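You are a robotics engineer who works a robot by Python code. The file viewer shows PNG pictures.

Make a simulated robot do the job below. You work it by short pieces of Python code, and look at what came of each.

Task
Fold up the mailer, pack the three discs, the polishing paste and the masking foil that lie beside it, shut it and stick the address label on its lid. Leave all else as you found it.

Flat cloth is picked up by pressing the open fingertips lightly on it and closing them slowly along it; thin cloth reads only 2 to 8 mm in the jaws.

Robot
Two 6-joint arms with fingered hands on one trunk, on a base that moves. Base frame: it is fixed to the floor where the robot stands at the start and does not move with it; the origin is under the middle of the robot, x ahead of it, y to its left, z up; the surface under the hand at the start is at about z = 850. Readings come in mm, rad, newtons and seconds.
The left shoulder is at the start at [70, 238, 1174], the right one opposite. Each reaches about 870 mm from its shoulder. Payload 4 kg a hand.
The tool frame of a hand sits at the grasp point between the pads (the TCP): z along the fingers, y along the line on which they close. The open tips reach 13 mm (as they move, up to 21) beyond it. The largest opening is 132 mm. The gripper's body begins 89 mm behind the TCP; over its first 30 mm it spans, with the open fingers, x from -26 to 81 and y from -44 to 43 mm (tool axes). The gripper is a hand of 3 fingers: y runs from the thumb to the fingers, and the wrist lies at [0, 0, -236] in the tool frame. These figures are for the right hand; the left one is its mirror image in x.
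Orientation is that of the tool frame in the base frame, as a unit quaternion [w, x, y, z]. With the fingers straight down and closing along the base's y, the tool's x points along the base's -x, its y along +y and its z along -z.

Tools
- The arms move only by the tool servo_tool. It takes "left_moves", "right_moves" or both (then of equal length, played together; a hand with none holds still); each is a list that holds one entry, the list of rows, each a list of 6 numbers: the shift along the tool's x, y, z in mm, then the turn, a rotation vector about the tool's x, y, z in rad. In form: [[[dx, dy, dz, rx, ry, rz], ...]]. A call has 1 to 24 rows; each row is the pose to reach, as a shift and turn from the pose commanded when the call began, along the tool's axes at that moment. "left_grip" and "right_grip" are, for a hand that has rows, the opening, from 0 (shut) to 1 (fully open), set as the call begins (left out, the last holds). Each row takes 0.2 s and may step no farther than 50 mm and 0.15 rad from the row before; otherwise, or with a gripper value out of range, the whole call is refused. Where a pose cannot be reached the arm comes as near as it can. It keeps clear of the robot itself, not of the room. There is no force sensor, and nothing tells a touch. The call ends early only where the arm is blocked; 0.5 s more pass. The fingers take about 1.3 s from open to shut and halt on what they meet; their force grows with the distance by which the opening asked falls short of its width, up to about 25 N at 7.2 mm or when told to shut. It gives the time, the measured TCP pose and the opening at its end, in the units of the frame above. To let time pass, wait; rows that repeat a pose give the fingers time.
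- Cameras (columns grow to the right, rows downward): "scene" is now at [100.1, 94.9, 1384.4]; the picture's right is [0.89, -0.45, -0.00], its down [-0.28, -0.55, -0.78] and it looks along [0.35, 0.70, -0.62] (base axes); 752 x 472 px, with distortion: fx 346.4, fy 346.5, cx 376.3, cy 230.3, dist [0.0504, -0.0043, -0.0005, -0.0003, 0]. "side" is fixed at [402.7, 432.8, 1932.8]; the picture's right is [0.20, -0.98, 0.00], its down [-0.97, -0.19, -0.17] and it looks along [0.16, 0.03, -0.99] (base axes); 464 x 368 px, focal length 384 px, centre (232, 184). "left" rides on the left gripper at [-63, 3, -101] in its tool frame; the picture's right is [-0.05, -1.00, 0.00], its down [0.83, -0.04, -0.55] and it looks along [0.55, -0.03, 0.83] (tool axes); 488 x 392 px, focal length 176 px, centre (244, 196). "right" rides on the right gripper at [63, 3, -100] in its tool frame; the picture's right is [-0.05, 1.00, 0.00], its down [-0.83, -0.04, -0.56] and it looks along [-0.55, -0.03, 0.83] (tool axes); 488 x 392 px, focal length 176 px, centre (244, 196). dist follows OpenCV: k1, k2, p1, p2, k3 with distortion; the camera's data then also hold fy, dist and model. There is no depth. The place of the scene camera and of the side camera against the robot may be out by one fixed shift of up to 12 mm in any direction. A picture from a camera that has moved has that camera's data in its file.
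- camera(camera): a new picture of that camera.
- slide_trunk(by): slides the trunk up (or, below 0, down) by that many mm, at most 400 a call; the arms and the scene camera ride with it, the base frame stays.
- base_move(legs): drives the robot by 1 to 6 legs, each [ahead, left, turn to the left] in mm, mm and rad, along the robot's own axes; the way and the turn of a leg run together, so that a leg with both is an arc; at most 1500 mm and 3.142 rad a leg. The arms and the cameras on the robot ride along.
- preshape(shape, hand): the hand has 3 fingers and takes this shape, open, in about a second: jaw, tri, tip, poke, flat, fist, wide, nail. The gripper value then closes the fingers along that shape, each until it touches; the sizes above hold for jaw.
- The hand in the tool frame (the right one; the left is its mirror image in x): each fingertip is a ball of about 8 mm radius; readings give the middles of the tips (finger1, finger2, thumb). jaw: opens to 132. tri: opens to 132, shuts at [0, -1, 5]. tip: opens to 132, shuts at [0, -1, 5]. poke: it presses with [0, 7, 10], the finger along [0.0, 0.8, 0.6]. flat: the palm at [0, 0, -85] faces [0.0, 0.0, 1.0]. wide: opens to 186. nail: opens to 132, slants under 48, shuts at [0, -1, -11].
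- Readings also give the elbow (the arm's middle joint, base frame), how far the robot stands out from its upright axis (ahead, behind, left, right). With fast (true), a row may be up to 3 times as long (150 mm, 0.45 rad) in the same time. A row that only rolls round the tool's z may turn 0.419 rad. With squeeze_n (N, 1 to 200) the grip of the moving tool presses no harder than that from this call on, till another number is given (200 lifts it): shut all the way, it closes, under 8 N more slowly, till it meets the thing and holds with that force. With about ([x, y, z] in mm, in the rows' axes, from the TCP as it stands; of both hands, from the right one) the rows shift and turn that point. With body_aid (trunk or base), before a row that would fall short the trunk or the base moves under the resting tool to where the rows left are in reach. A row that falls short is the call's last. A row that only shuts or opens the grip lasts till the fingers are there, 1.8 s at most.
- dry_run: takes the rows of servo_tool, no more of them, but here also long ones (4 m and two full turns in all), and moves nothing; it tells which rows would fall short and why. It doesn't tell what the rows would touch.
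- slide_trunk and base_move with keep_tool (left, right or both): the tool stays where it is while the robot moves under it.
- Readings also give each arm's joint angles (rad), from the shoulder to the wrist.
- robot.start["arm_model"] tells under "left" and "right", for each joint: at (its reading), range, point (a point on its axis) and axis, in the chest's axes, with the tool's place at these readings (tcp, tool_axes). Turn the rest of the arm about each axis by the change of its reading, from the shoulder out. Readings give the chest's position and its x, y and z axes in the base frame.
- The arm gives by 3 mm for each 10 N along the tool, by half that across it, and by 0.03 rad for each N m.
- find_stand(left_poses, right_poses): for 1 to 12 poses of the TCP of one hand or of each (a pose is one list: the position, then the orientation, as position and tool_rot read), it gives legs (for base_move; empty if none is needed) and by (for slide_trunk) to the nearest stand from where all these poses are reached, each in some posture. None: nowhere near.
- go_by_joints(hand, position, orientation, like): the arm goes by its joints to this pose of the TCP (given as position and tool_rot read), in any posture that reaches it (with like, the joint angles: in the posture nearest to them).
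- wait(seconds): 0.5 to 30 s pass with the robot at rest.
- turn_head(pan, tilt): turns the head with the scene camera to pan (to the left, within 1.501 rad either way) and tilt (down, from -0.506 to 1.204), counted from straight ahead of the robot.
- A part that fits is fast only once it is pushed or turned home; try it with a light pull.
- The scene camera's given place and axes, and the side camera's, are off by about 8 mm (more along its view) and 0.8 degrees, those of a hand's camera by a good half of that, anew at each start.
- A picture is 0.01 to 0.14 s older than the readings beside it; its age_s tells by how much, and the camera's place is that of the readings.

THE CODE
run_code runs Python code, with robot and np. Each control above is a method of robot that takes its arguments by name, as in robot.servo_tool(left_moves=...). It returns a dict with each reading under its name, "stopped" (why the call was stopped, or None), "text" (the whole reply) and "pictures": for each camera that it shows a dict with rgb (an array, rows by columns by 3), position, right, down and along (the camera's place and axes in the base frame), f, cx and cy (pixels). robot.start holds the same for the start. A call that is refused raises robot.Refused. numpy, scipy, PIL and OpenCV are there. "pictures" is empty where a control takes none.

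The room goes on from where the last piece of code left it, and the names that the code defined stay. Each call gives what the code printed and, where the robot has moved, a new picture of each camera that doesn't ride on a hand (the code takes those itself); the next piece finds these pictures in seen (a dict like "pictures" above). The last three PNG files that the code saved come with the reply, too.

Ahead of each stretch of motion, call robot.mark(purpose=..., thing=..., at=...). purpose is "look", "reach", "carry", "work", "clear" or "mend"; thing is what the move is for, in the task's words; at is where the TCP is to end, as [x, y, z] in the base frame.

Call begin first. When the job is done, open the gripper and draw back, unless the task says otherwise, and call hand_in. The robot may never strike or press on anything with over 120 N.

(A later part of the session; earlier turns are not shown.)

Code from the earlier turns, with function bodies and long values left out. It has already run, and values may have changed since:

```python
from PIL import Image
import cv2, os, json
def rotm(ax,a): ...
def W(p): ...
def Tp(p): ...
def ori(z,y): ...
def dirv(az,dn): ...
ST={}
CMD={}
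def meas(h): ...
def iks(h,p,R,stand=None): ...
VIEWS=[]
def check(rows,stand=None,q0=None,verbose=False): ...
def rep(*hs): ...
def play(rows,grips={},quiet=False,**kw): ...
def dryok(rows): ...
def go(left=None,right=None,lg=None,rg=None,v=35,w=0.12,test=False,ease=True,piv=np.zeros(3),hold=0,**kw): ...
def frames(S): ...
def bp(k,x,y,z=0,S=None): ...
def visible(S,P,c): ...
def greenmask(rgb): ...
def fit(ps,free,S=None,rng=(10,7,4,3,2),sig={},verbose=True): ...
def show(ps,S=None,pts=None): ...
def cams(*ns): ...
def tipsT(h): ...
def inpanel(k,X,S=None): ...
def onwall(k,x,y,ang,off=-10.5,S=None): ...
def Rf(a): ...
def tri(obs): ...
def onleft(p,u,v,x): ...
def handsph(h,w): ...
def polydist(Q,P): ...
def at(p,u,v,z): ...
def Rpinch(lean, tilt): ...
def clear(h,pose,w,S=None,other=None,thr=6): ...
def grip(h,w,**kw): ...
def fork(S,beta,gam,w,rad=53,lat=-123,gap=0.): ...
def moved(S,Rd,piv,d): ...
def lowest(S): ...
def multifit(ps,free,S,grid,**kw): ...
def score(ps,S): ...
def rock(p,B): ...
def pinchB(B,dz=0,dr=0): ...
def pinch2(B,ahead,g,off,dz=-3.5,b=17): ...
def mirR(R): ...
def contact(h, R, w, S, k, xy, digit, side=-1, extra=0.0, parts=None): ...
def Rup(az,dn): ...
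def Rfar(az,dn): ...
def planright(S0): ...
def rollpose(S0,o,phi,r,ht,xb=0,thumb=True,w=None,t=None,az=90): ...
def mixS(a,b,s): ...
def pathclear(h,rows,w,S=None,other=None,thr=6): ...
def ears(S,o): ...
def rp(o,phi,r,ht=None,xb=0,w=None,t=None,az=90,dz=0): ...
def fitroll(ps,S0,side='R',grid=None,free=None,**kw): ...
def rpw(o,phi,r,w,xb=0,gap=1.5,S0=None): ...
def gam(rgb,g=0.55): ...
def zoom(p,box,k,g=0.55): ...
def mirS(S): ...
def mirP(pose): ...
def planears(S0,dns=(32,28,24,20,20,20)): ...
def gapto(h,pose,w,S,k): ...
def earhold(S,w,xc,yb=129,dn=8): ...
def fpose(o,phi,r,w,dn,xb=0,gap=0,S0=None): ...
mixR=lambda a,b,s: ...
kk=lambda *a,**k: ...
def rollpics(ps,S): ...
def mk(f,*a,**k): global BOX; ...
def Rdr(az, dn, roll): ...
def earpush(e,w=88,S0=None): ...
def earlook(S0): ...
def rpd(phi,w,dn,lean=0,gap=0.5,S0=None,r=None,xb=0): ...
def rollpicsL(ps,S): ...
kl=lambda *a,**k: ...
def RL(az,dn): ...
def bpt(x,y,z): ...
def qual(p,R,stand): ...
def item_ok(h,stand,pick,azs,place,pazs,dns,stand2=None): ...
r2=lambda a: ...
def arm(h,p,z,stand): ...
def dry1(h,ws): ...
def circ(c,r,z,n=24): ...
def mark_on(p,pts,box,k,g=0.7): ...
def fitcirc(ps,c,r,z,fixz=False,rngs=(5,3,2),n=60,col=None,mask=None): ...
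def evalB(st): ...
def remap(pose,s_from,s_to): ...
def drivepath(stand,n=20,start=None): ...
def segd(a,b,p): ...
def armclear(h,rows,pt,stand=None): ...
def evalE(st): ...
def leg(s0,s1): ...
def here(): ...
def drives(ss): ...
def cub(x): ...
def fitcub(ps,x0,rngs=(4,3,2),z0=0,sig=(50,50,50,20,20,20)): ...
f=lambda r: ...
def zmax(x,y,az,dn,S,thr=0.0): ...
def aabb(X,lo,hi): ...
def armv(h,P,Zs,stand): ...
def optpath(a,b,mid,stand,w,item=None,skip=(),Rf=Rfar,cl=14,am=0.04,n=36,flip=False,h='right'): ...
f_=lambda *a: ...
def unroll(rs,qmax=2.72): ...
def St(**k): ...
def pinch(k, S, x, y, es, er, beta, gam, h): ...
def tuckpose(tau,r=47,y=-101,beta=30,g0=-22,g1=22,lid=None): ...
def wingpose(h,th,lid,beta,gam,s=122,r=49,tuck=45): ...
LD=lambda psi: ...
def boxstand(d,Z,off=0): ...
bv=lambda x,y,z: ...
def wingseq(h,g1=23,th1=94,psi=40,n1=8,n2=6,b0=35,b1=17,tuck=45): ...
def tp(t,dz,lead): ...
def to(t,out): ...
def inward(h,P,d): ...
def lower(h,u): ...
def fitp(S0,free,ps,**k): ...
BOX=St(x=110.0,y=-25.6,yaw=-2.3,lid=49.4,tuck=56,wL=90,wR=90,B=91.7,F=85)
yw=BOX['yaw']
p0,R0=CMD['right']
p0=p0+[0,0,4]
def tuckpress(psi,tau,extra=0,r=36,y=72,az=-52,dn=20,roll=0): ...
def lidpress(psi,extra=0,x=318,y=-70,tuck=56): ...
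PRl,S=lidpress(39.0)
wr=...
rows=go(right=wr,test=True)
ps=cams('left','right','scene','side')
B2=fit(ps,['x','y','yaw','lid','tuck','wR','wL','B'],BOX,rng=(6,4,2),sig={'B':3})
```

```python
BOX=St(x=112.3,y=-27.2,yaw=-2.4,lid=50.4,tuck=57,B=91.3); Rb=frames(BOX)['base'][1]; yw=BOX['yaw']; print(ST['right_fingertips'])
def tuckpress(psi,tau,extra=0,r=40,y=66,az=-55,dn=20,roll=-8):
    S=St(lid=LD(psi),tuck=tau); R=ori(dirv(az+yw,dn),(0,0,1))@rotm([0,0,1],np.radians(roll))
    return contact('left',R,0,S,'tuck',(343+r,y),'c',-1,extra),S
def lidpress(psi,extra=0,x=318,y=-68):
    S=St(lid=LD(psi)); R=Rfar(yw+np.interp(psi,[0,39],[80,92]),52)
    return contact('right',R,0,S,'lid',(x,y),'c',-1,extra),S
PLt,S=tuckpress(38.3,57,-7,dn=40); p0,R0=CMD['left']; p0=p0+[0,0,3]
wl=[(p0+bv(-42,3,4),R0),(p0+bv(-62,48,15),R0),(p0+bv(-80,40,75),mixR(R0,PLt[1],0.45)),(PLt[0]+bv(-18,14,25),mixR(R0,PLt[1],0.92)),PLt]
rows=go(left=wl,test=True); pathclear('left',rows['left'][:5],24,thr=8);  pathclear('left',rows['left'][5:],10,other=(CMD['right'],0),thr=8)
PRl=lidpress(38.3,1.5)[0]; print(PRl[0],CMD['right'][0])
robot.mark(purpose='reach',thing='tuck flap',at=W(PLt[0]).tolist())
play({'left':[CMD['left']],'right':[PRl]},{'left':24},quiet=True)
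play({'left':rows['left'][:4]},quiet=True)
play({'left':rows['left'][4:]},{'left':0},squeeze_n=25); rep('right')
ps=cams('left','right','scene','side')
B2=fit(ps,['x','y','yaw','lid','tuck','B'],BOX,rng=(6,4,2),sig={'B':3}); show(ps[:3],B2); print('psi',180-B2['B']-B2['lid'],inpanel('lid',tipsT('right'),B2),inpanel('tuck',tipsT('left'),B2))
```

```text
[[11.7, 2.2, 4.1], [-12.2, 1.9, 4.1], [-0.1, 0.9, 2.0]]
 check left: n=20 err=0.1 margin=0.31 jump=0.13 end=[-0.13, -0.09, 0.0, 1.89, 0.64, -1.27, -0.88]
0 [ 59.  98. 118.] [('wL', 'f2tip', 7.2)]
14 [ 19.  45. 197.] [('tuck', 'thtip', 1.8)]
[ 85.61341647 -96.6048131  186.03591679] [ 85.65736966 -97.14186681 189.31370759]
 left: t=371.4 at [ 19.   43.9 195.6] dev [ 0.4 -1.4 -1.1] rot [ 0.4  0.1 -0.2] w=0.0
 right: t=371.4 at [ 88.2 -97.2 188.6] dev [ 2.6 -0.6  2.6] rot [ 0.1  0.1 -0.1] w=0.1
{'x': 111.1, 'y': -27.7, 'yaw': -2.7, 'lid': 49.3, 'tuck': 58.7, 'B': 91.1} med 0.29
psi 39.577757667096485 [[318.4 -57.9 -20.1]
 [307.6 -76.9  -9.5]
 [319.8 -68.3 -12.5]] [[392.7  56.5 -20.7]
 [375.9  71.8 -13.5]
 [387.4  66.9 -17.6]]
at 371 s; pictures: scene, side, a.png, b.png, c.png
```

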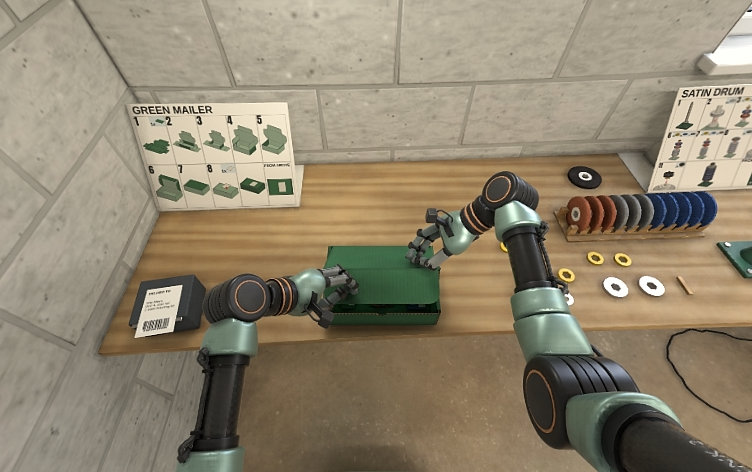

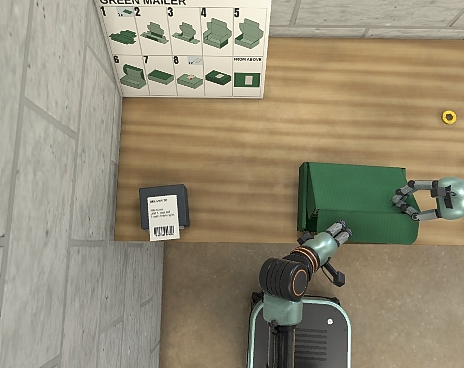

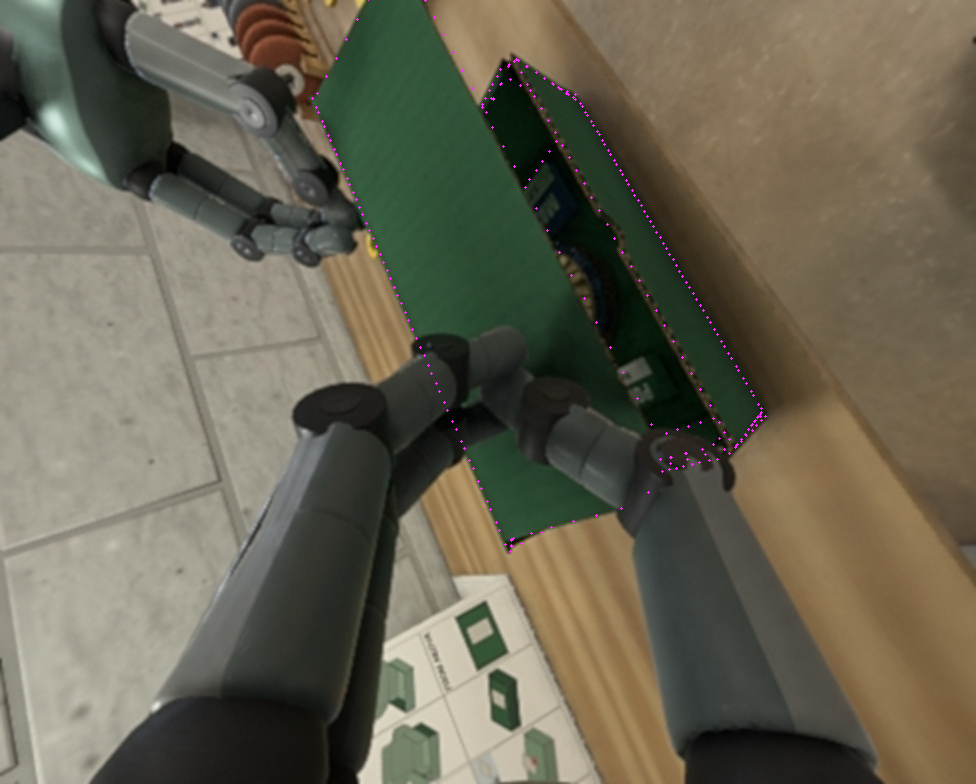

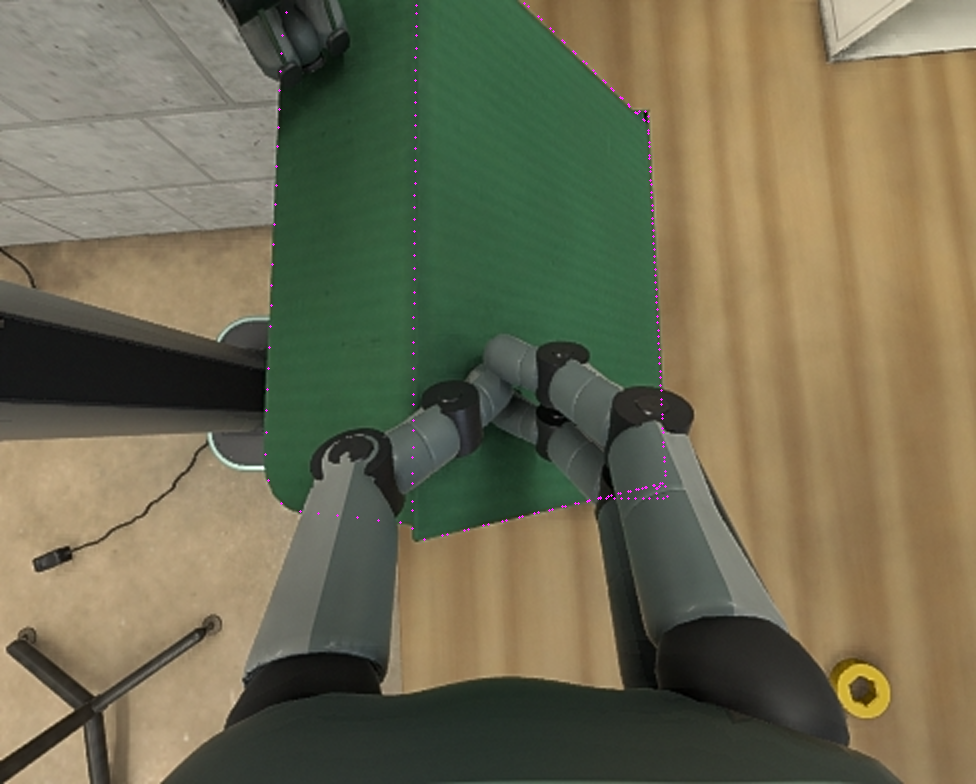

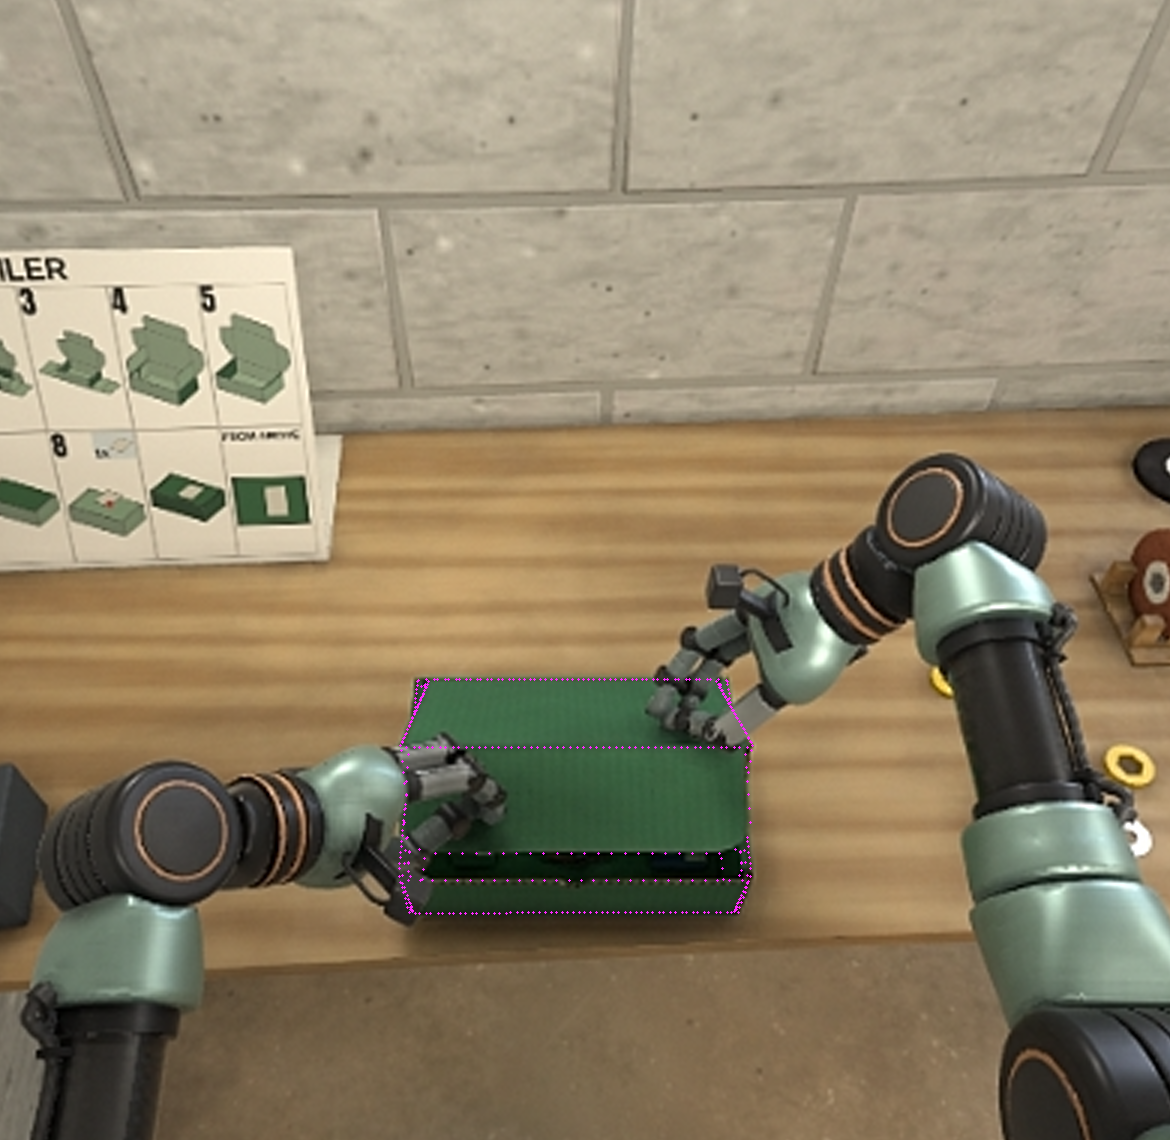

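```python
BOX=St(x=111.5,y=-27.6,yaw=-2.6,lid=49.3,tuck=58,B=91.1,F=86); Rb=frames(BOX)['base'][1]; yw=BOX['yaw']
tl=np.array(ST['left_fingertips'][1]); tr=np.array(ST['right_fingertips'][1]); print(tl,tr)
def Lp(psi,tau,r,dn,gap=0,y=72):
    S=St(lid=LD(psi),tuck=tau); R=ori(dirv(-55+yw,dn),(0,0,1))@rotm([0,0,1],np.radians(-8))
    return bp('tuck',343+r,y,-9.2-gap,S)-R@tl,R
def Rp(psi,gap=0,x=308,y=-77):
    S=St(lid=LD(psi)); R=Rfar(yw+np.interp(psi,[0,39],[82,92]),52)
    return bp('lid',x,y,-9.2-gap,S)-R@tr,R
print(Lp(39.5,58,40,40)[0],meas('left')[0],Rp(39.5)[0],meas('right')[0])
us=np.linspace(0,1,10); plan=[(39.5-8*u,58+50*u,42-5*u,40-16*u) for u in us]
rows={'left':[Lp(*a,gap=-2*u) for a,u in zip(plan,us)],'right':[Rp(a[0],gap=-3.5,x=308+4*u) for a,u in zip(plan,us)]}
check(rows)
for a,l,r in zip(plan,rows['left'],rows['right']):
    S=St(lid=LD(a[0]),tuck=a[1]); print(np.round(a),gapto('left',l,0,S,'tuck')[:2],[c for c in clear('left',l,0,S,other=(r,0),thr=8) if c[0]!='tuck'])
robot.mark(purpose='work',thing='tuck flap',at=W(rows['left'][-1][0]).tolist())
if dryok(rows): play(rows)
ps=cams('left','right','scene','side')
B2=multifit(ps,['x','y','yaw','lid','tuck','B'],St(lid=LD(31.5)),{'tuck':[90,106],'x':[111,120]},rng=(6,4,2),sig={'B':3}); show(ps[:3],B2); print('psi',180-B2['B']-B2['lid'],inpanel('lid',tipsT('right'),B2),inpanel('tuck',tipsT('left'),B2))
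```

```text
[12.   2.4  3.3] [-12.5   4.6   5.2]
[ 13.78918881  44.34180546 189.44772172] [ 19.00253324  43.89494233 195.6       ] [ 88.04827778 -97.12362266 188.46502513] [ 88.1953566  -97.16913246 188.6       ]
 check left: n=10 err=0.2 margin=0.31 jump=0.07 end=[-0.14, 0.02, 0.0, 1.55, 1.19, -0.94, -1.33]
 check right: n=10 err=0.0 margin=0.33 jump=0.01 end=[0.4, -0.05, 0.0, 1.28, 0.62, -1.65, 0.07]
[40. 58. 42. 40.] (np.float64(0.04163229428869891), 'f2tip') []
[39. 64. 41. 38.] (np.float64(-0.2180021728861387), 'f2tip') []
[38. 69. 41. 36.] (np.float64(-0.47441200486336327), 'f2tip') []
[37. 75. 40. 35.] (np.float64(-0.7278745327916625), 'f2tip') []
[36. 80. 40. 33.] (np.float64(-0.9786596569584234), 'f2tip') []
[35. 86. 39. 31.] (np.float64(-1.2270179492013542), 'f2tip') []
[34. 91. 39. 29.] (np.float64(-1.4731696710086812), 'f2tip') []
[33. 97. 38. 28.] (np.float64(-1.717294975223908), 'f2tip') []
[ 32. 102.  38.  26.] (np.float64(-1.9595255308547552), 'f2tip') []
[ 32. 108.  37.  24.] (np.float64(-2.199937776863801), 'f2tip') []
 left: t=373.9 at [ 23.   43.  138.8] dev [-1.6 -1.1  0.6] rot [ 0.   0.1 -0.2] w=0.0
 right: t=373.9 at [ 72.4 -95.3 175.4] dev [1.8 0.9 3.1] rot [-0.   0.1  0.2] w=0.1
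score 0.68 {'x': 118.3, 'y': -29.0, 'yaw': -5.8, 'lid': 59.9, 'tuck': 94.1, 'B': 89.7}
psi 30.440860188118066 [[325.2 -58.  -21.5]
 [315.9 -77.   -9.6]
 [327.6 -68.5 -14.3]] [[389.4  51.1 -28.1]
 [384.8  67.2 -11.9]
 [389.1  61.4 -21.8]]
at 374 s; pictures: scene, side, a.png, b.png, c.png
```

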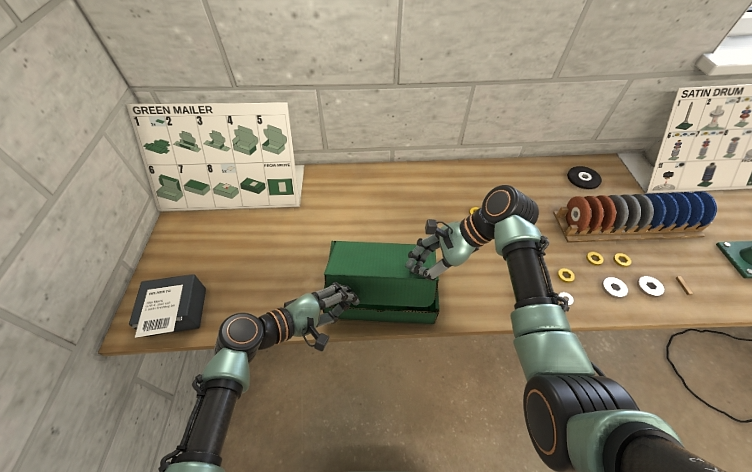

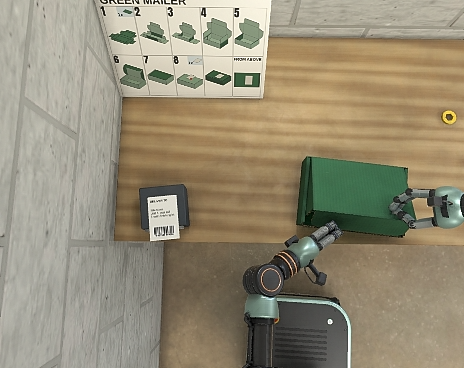

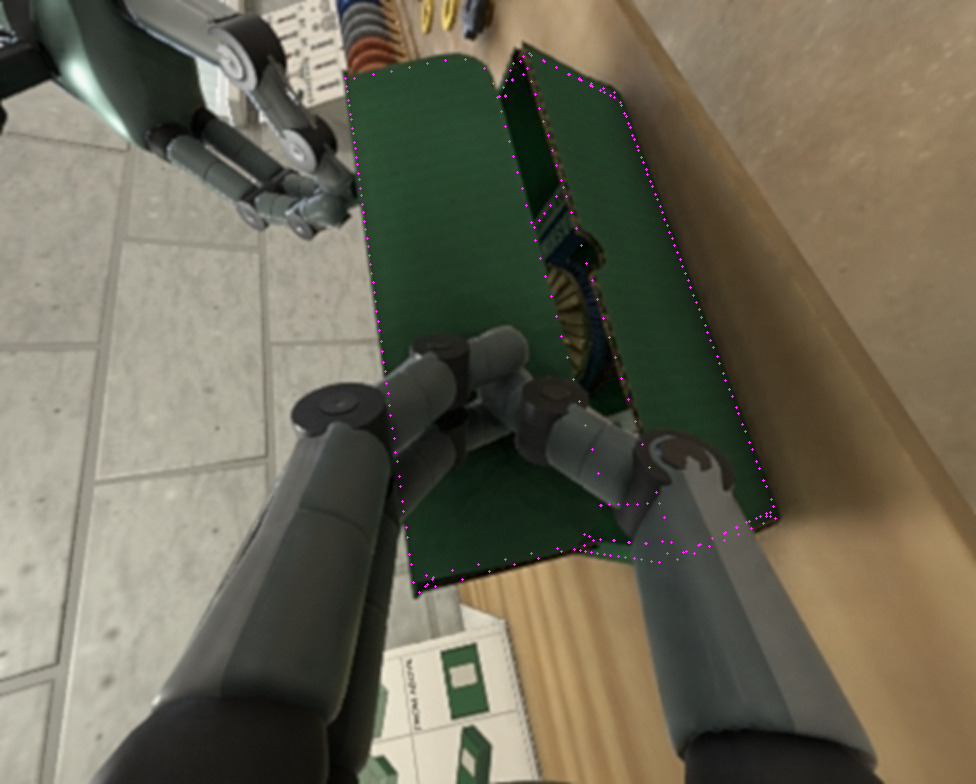

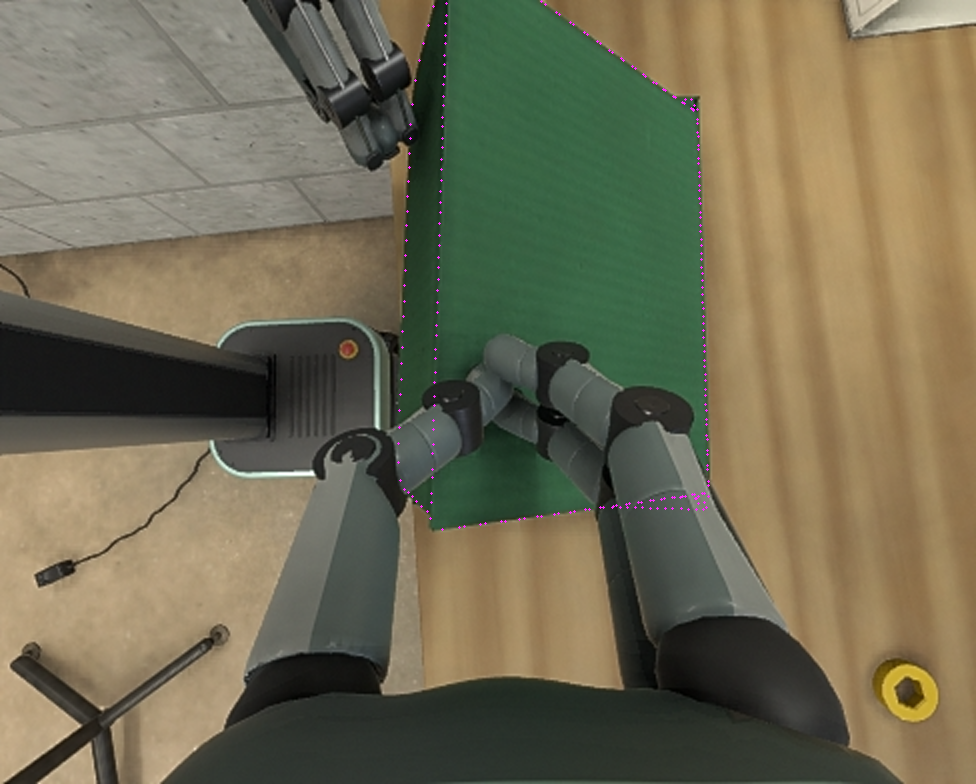

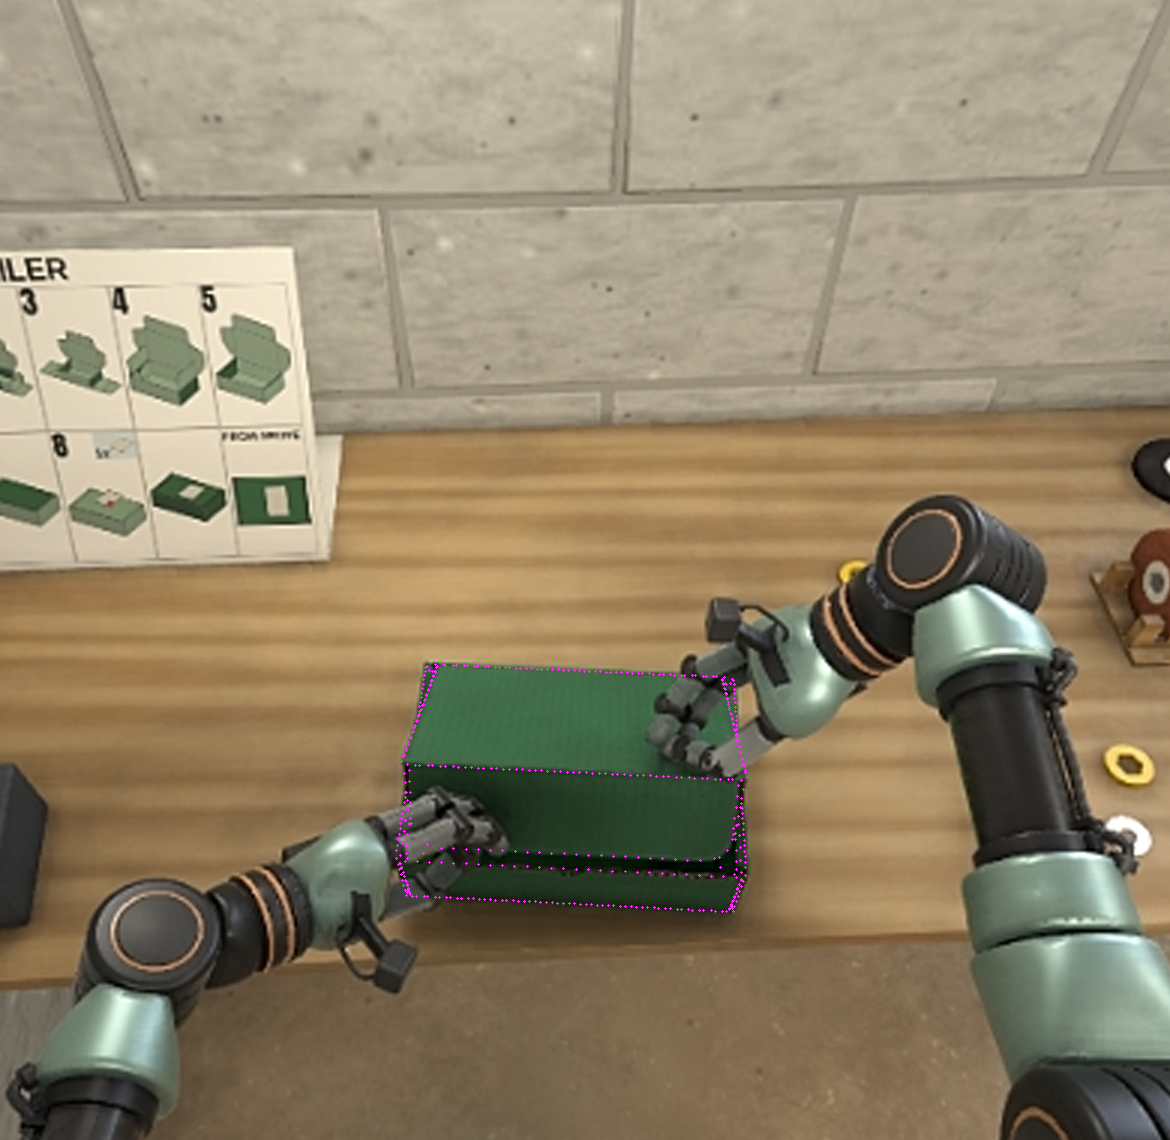

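```python
BOX=St(x=118.0,y=-29.0,yaw=-5.7,lid=59.7,tuck=94,B=89.8,F=86.5); Rb=frames(BOX)['base'][1]; yw=BOX['yaw']
def Lp(psi,tau,r,dn,gap=0,y=72,az=-55):
    S=St(lid=LD(psi),tuck=tau); R=ori(dirv(az+yw,dn),(0,0,1))@rotm([0,0,1],np.radians(-8))
    return bp('tuck',343+r,y,-9.2-gap,S)-R@tl,R
back=[Lp(30.5,84,42,26,0,66,-53),Lp(30.5,72,44,28,1,62,-55),Lp(30.5,63,47,29,3,46,-58),Lp(30.5,62,50,29,3,26,-61),Lp(30.5,66,51,29,1,13,-62)]
push=[Lp(30.5-0.5*u,66+41*u,51-3*u,29-6*u,-2*u,12,-62) for u in np.linspace(0,1,8)[1:]]
rows={'left':back+push}; check(rows)
for l,t in zip(back+push,[84,72,63,62,66]+list(np.linspace(66,107,8)[1:])):
    S=St(tuck=t); print(round(t),np.round(gapto('left',l,0,S,'tuck')[0],1),gapto('left',l,0,S,'tuck')[1],[c for c in clear('left',l,0,S,other=(CMD['right'],0),thr=8) if c[0]!='tuck'])
robot.mark(purpose='work',thing='tuck flap',at=W(rows['left'][-1][0]).tolist())
if dryok(rows): play(rows)
ps=cams('left','right','scene','side')
B2=multifit(ps,['x','y','yaw','lid','tuck','B','F'],BOX,{'tuck':[94,106],'x':[118,125]},rng=(6,4,2),sig={'B':3,'F':3}); show(ps[:3],B2); print('psi',180-B2['B']-B2['lid'],inpanel('lid',tipsT('right'),B2),inpanel('tuck',tipsT('left'),B2))
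print('tip in base',inpanel('base',bp('tuck',415,0,0,B2),B2),'rim',inpanel('base',bp('F',-167,0,0,B2),B2))
```

```text
check left: n=12 err=0.3 margin=0.29 jump=0.07 end=[-0.01, -0.07, 0.0, 1.35, 1.17, -1.07, -1.48]
84 -0.1 f2tip []
72 1.0 f2tip []
63 3.1 f2tip []
62 3.2 f2tip []
66 1.1 f2tip []
72 -0.3 f2tip []
78 -0.7 f2tip []
84 -1.1 f2tip []
89 -1.4 f2tip []
95 -1.7 f2tip []
101 -1.9 f2tip []
107 -2.0 f2tip []
 left: t=376.9 at [ 24.5 -10.6 123.4] dev [-1.6 -0.   0. ] rot [0.3 0.1 0.1] w=0.0
score 0.635 {'x': 124.9, 'y': -30.9, 'yaw': -6.9, 'lid': 61.1, 'tuck': 100.7, 'B': 89.7, 'F': 87.3}
psi 29.228799039603665 [[331.1 -57.8 -22.6]
 [321.8 -77.1 -10.5]
 [330.3 -69.  -16.2]] [[396.6  -1.7 -30.1]
 [392.8  10.7 -10.3]
 [397.3   7.4 -21.5]]
tip in base [-87.1   0.   95.7] rim [-92.7   0.   77.9]
at 377 s; pictures: scene, side, a.png, b.png, c.png
```

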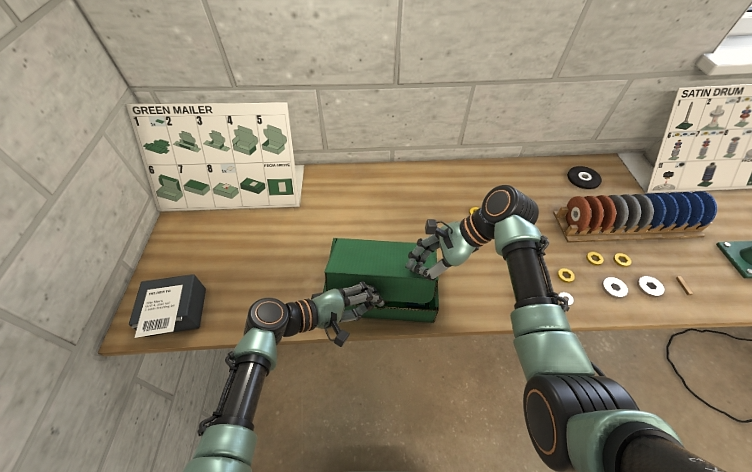

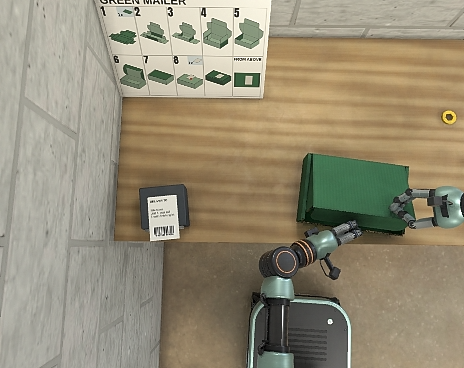

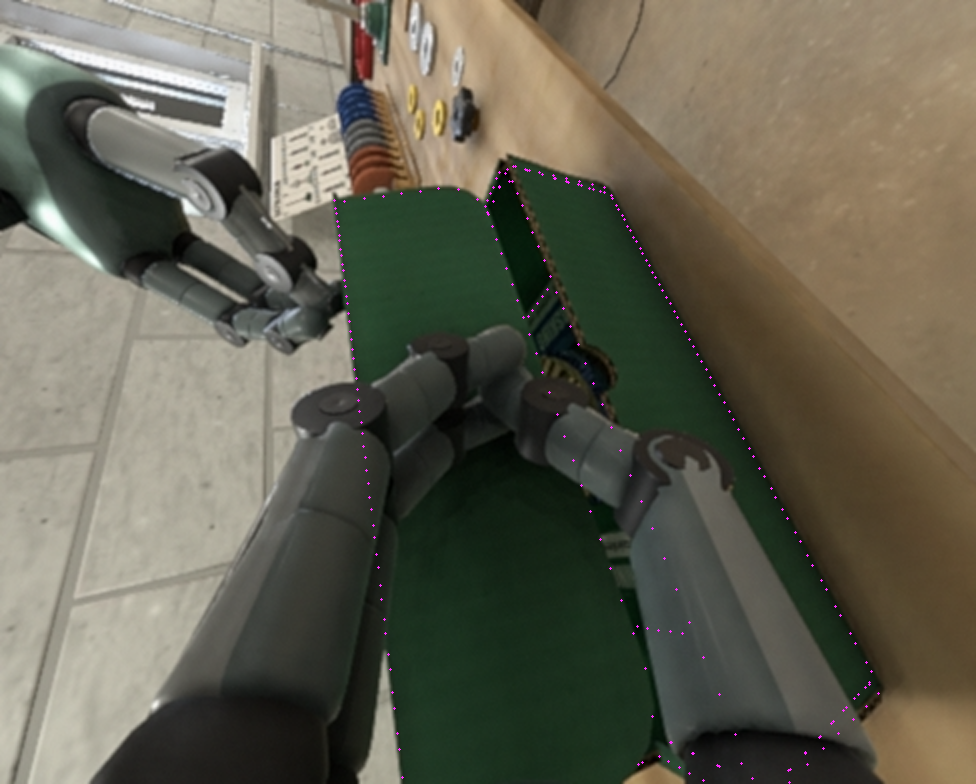

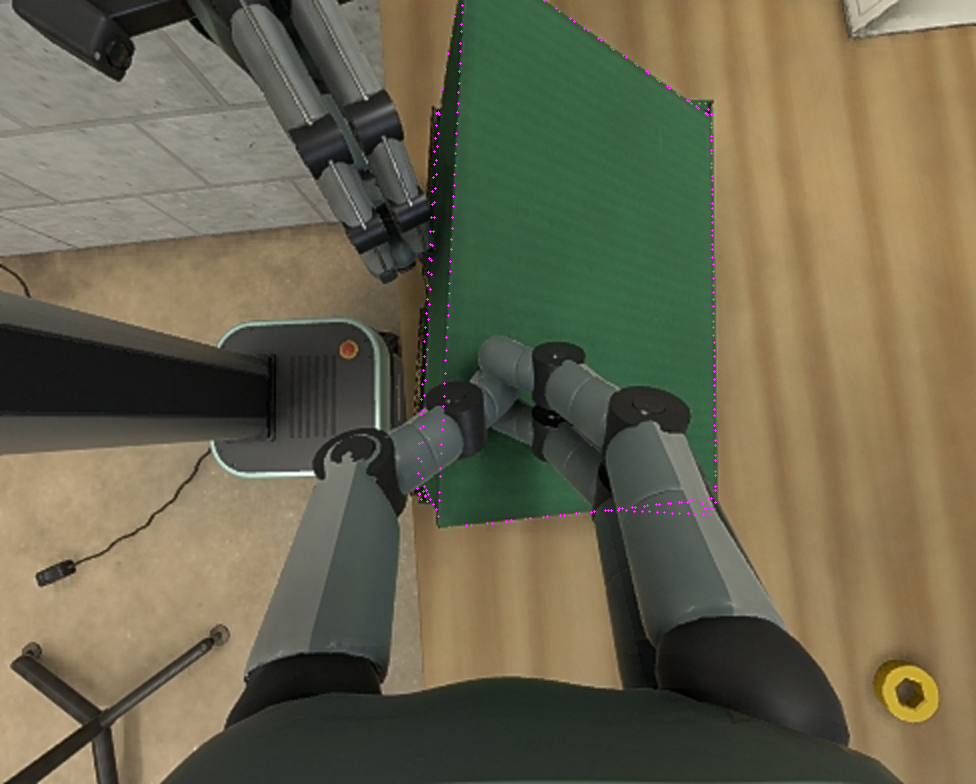

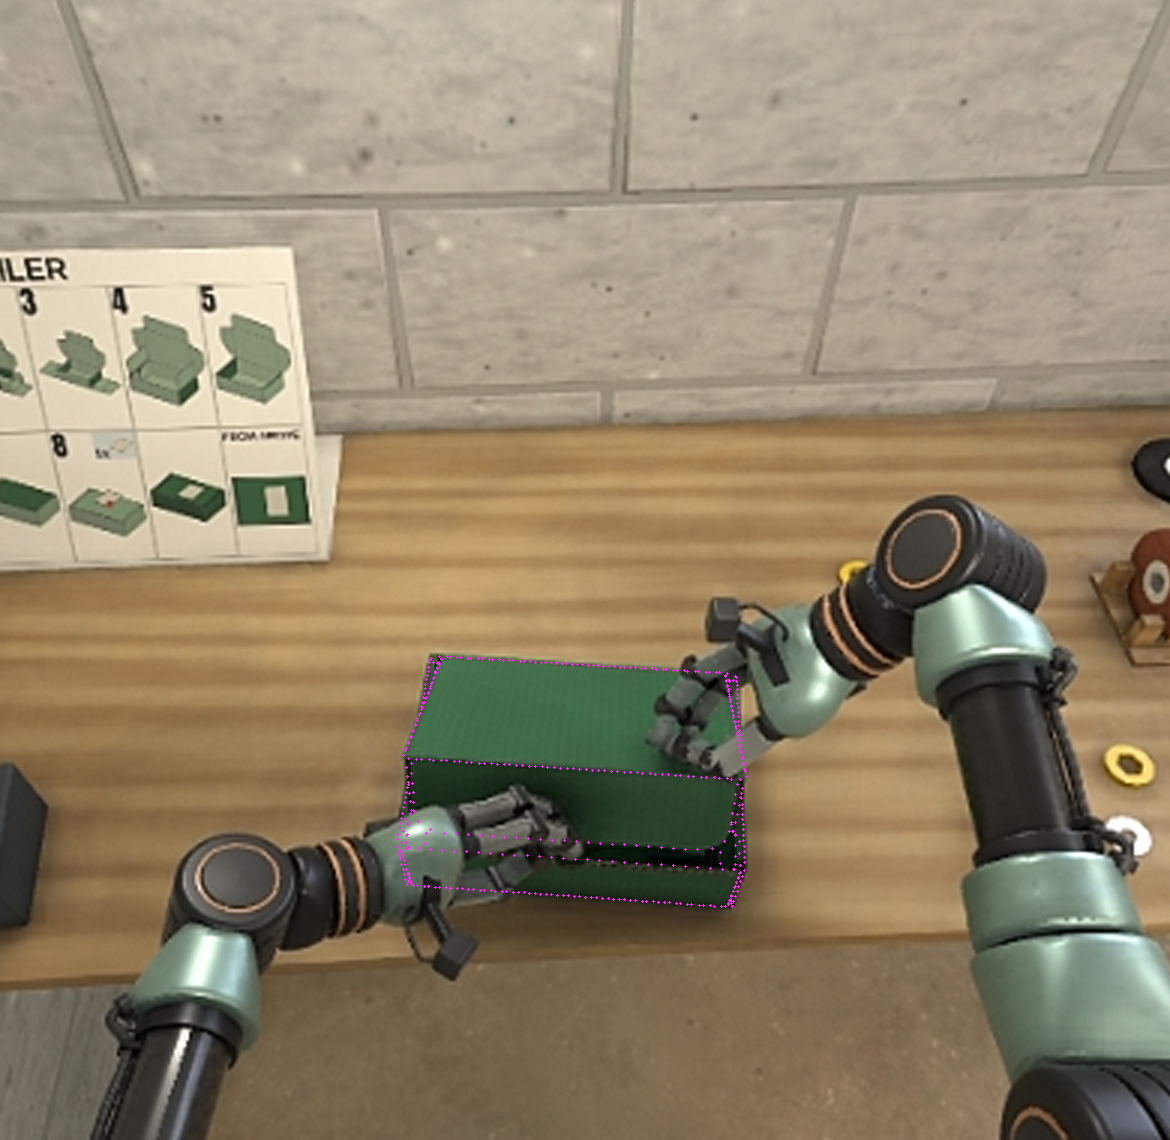

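```python
BOX=dict(B2); Rb=frames(BOX)['base'][1]; yw=BOX['yaw']; psi0=180-BOX['B']-BOX['lid']
def follow(h,k,S,tip,extra=np.zeros(3)):
    # keep the fingertip on the same spot of panel k, hand's turn unchanged
    p,R=CMD[h]; c=p+R@tip; loc=((c-frames(BOX)[k][0])@frames(BOX)[k][1]); return bp(k,*loc,S)-R@tip+extra,R
us=np.array([.1,.3,.52,.74,.9,1.]); SS=[St(lid=LD(psi0-9.0*u),tuck=BOX['tuck']+3*min(1,2*u)) for u in us]
rows={'left':[follow('left','tuck',S,tl) for S in SS],'right':[follow('right','lid',S,tr,np.array([0,0,-1.0])) for S in SS]}
for S,l in zip(SS,rows['left']): print(inpanel('base',bp('tuck',415,0,0,S)),l[0].round(),[c for c in clear('left',l,0,S,thr=8) if c[0]!='tuck'])
if dryok(rows): play(rows)
ps=cams('left','right','scene','side')
B2=multifit(ps,['x','y','yaw','lid','tuck','B','F'],SS[-1],{'tuck':[96,103],'x':[124,129]},rng=(5,3,2),sig={'B':3,'F':3}); show(ps[:3],B2); print('psi',180-B2['B']-B2['lid'],inpanel('lid',tipsT('right'),B2),inpanel('tuck',tipsT('left'),B2))
print('tip in base',inpanel('base',bp('tuck',415,0,0,B2),B2),'rim',inpanel('base',bp('F',-167,0,0,B2),B2))
Image.fromarray(zoom(ps[0],(140,60,400,330),4,0.5)).save('a.png')
```

```text
[-86.6   0.   92.7] [ 26. -11. 120.] []
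[-85.5   0.   86.8] [ 26. -11. 114.] []
[-84.2   0.   80.4] [ 26. -11. 108.] []
[-84.2   0.   74.4] [ 25. -10. 102.] []
[-84.1   0.   70. ] [ 24. -10.  97.] [('F', 'thtip', 5.9)]
[-83.9   0.   67.3] [ 24. -10.  94.] [('F', 'thtip', 3.8)]
 left: t=380.5 at [ 22.2 -10.7  93.6] dev [-1.8 -0.3 -0.7] rot [0.3 0.1 0.3] w=0.0
 right: t=380.5 at [ 61.2 -93.9 151.8] dev [1.6 1.  1.9] rot [0.1 0.1 0.3] w=0.1
score 0.659 {'x': 127.7, 'y': -31.7, 'yaw': -7.0, 'lid': 69.0, 'tuck': 102.4, 'B': 91.2, 'F': 88.4}
psi 19.800081256232374 [[329.  -57.4 -22.9]
 [321.8 -76.7  -9.4]
 [328.7 -67.6 -16.7]] [[392.   -1.9 -30.6]
 [393.3  11.3 -11.2]
 [394.4   7.3 -22.4]]
tip in base [-87.4   0.   66.2] rim [-91.2  -0.   78. ]
at 381 s; pictures: scene, side, b.png, c.png, a.png
```

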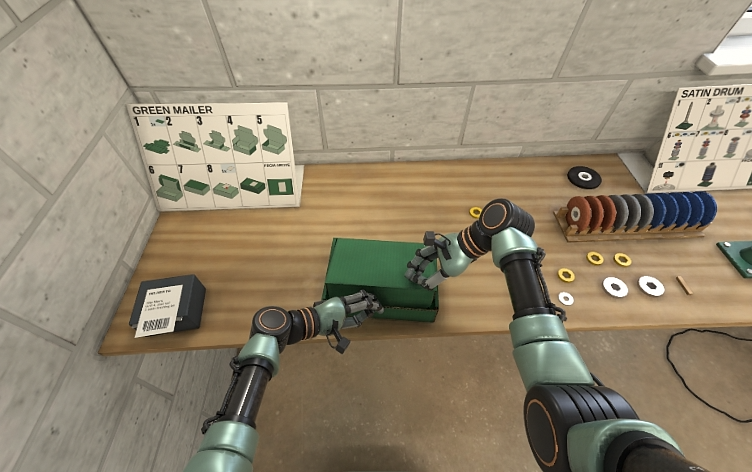

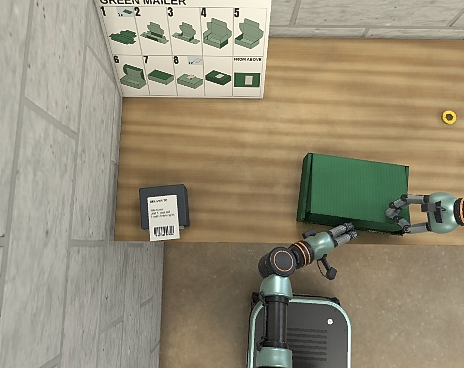

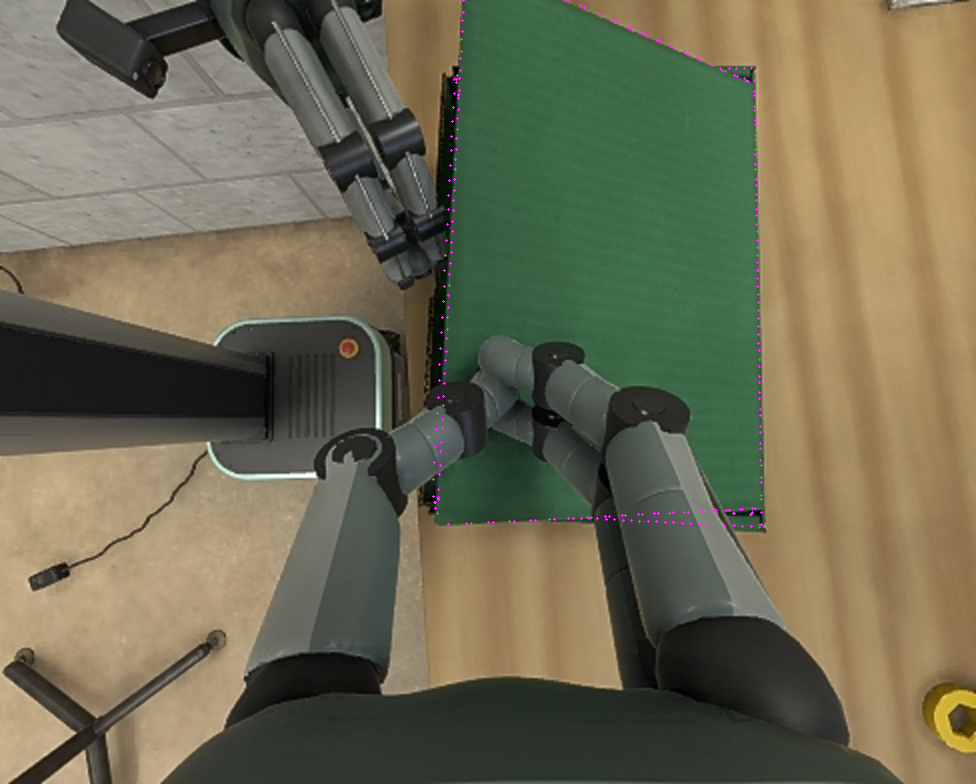

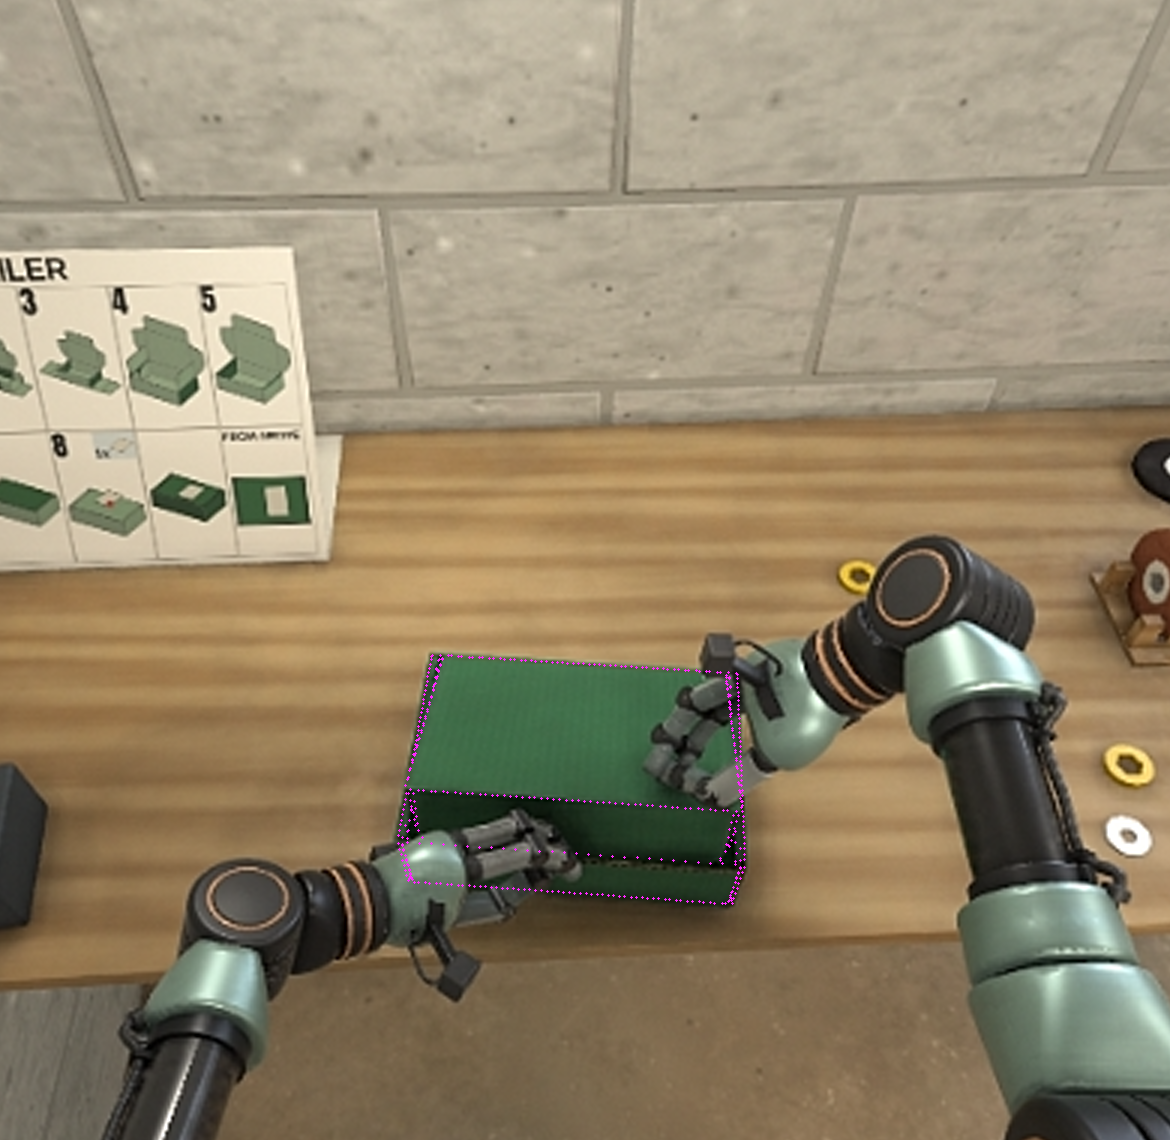

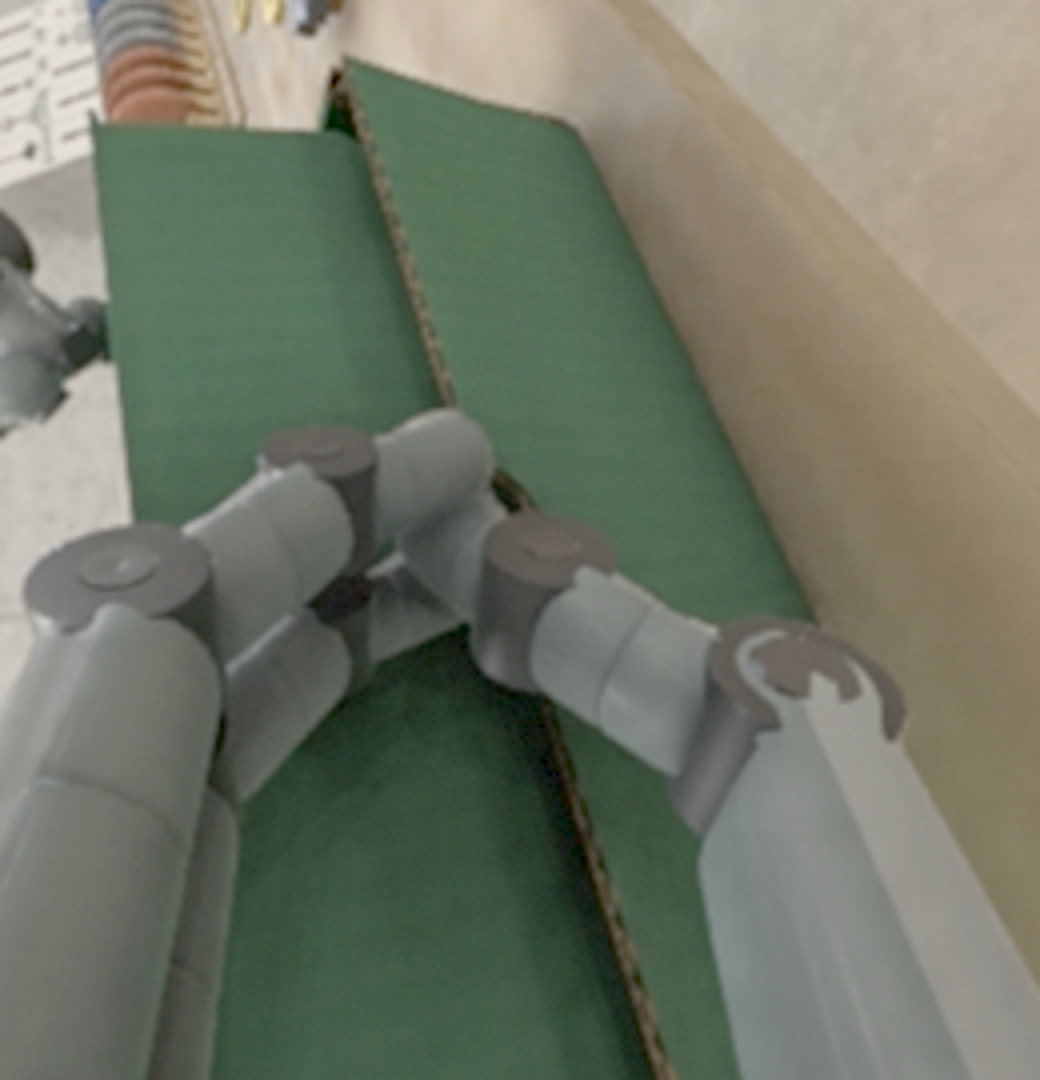

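```python
BOX=dict(B2); Rb=frames(BOX)['base'][1]; yw=BOX['yaw']
psS,psD=ps[2],ps[3]
sc=[v for v in VIEWS if v['name']=='scene']; pSA=[v for v in sc if abs(Tp(v['position'])[0]+246)<8 and abs(Tp(v['position'])[1]+48)<8][-2]
lA=[v for v in VIEWS if v['name']=='left' and abs(Tp(v['tool'][0])[1]+35.5)<2 and abs(Tp(v['tool'][0])[2]-128.6)<2][0]
rT=[v for v in VIEWS if v['name']=='right' and abs(Tp(v['tool'][0])[2]-319.3)<1][0]
Image.fromarray(np.hstack([zoom(psD,(130,178,200,248),10,0.8),zoom(pSA,(45,180,165,270),7,0.8)[:630].repeat(1,0).copy() if False else cv2.resize(zoom(pSA,(45,175,145,275),7,0.8),(700,700))])).save('a.png')
Image.fromarray(np.hstack([zoom(psS,(125,270,195,340),10,0.8),zoom(rT,(85,55,155,125),10,0.8)])).save('b.png')
Image.fromarray(zoom(lA,(240,255,320,315),14,0.8)).save('c.png')
```

```text
at 381 s; pictures: a.png, b.png, c.png
```

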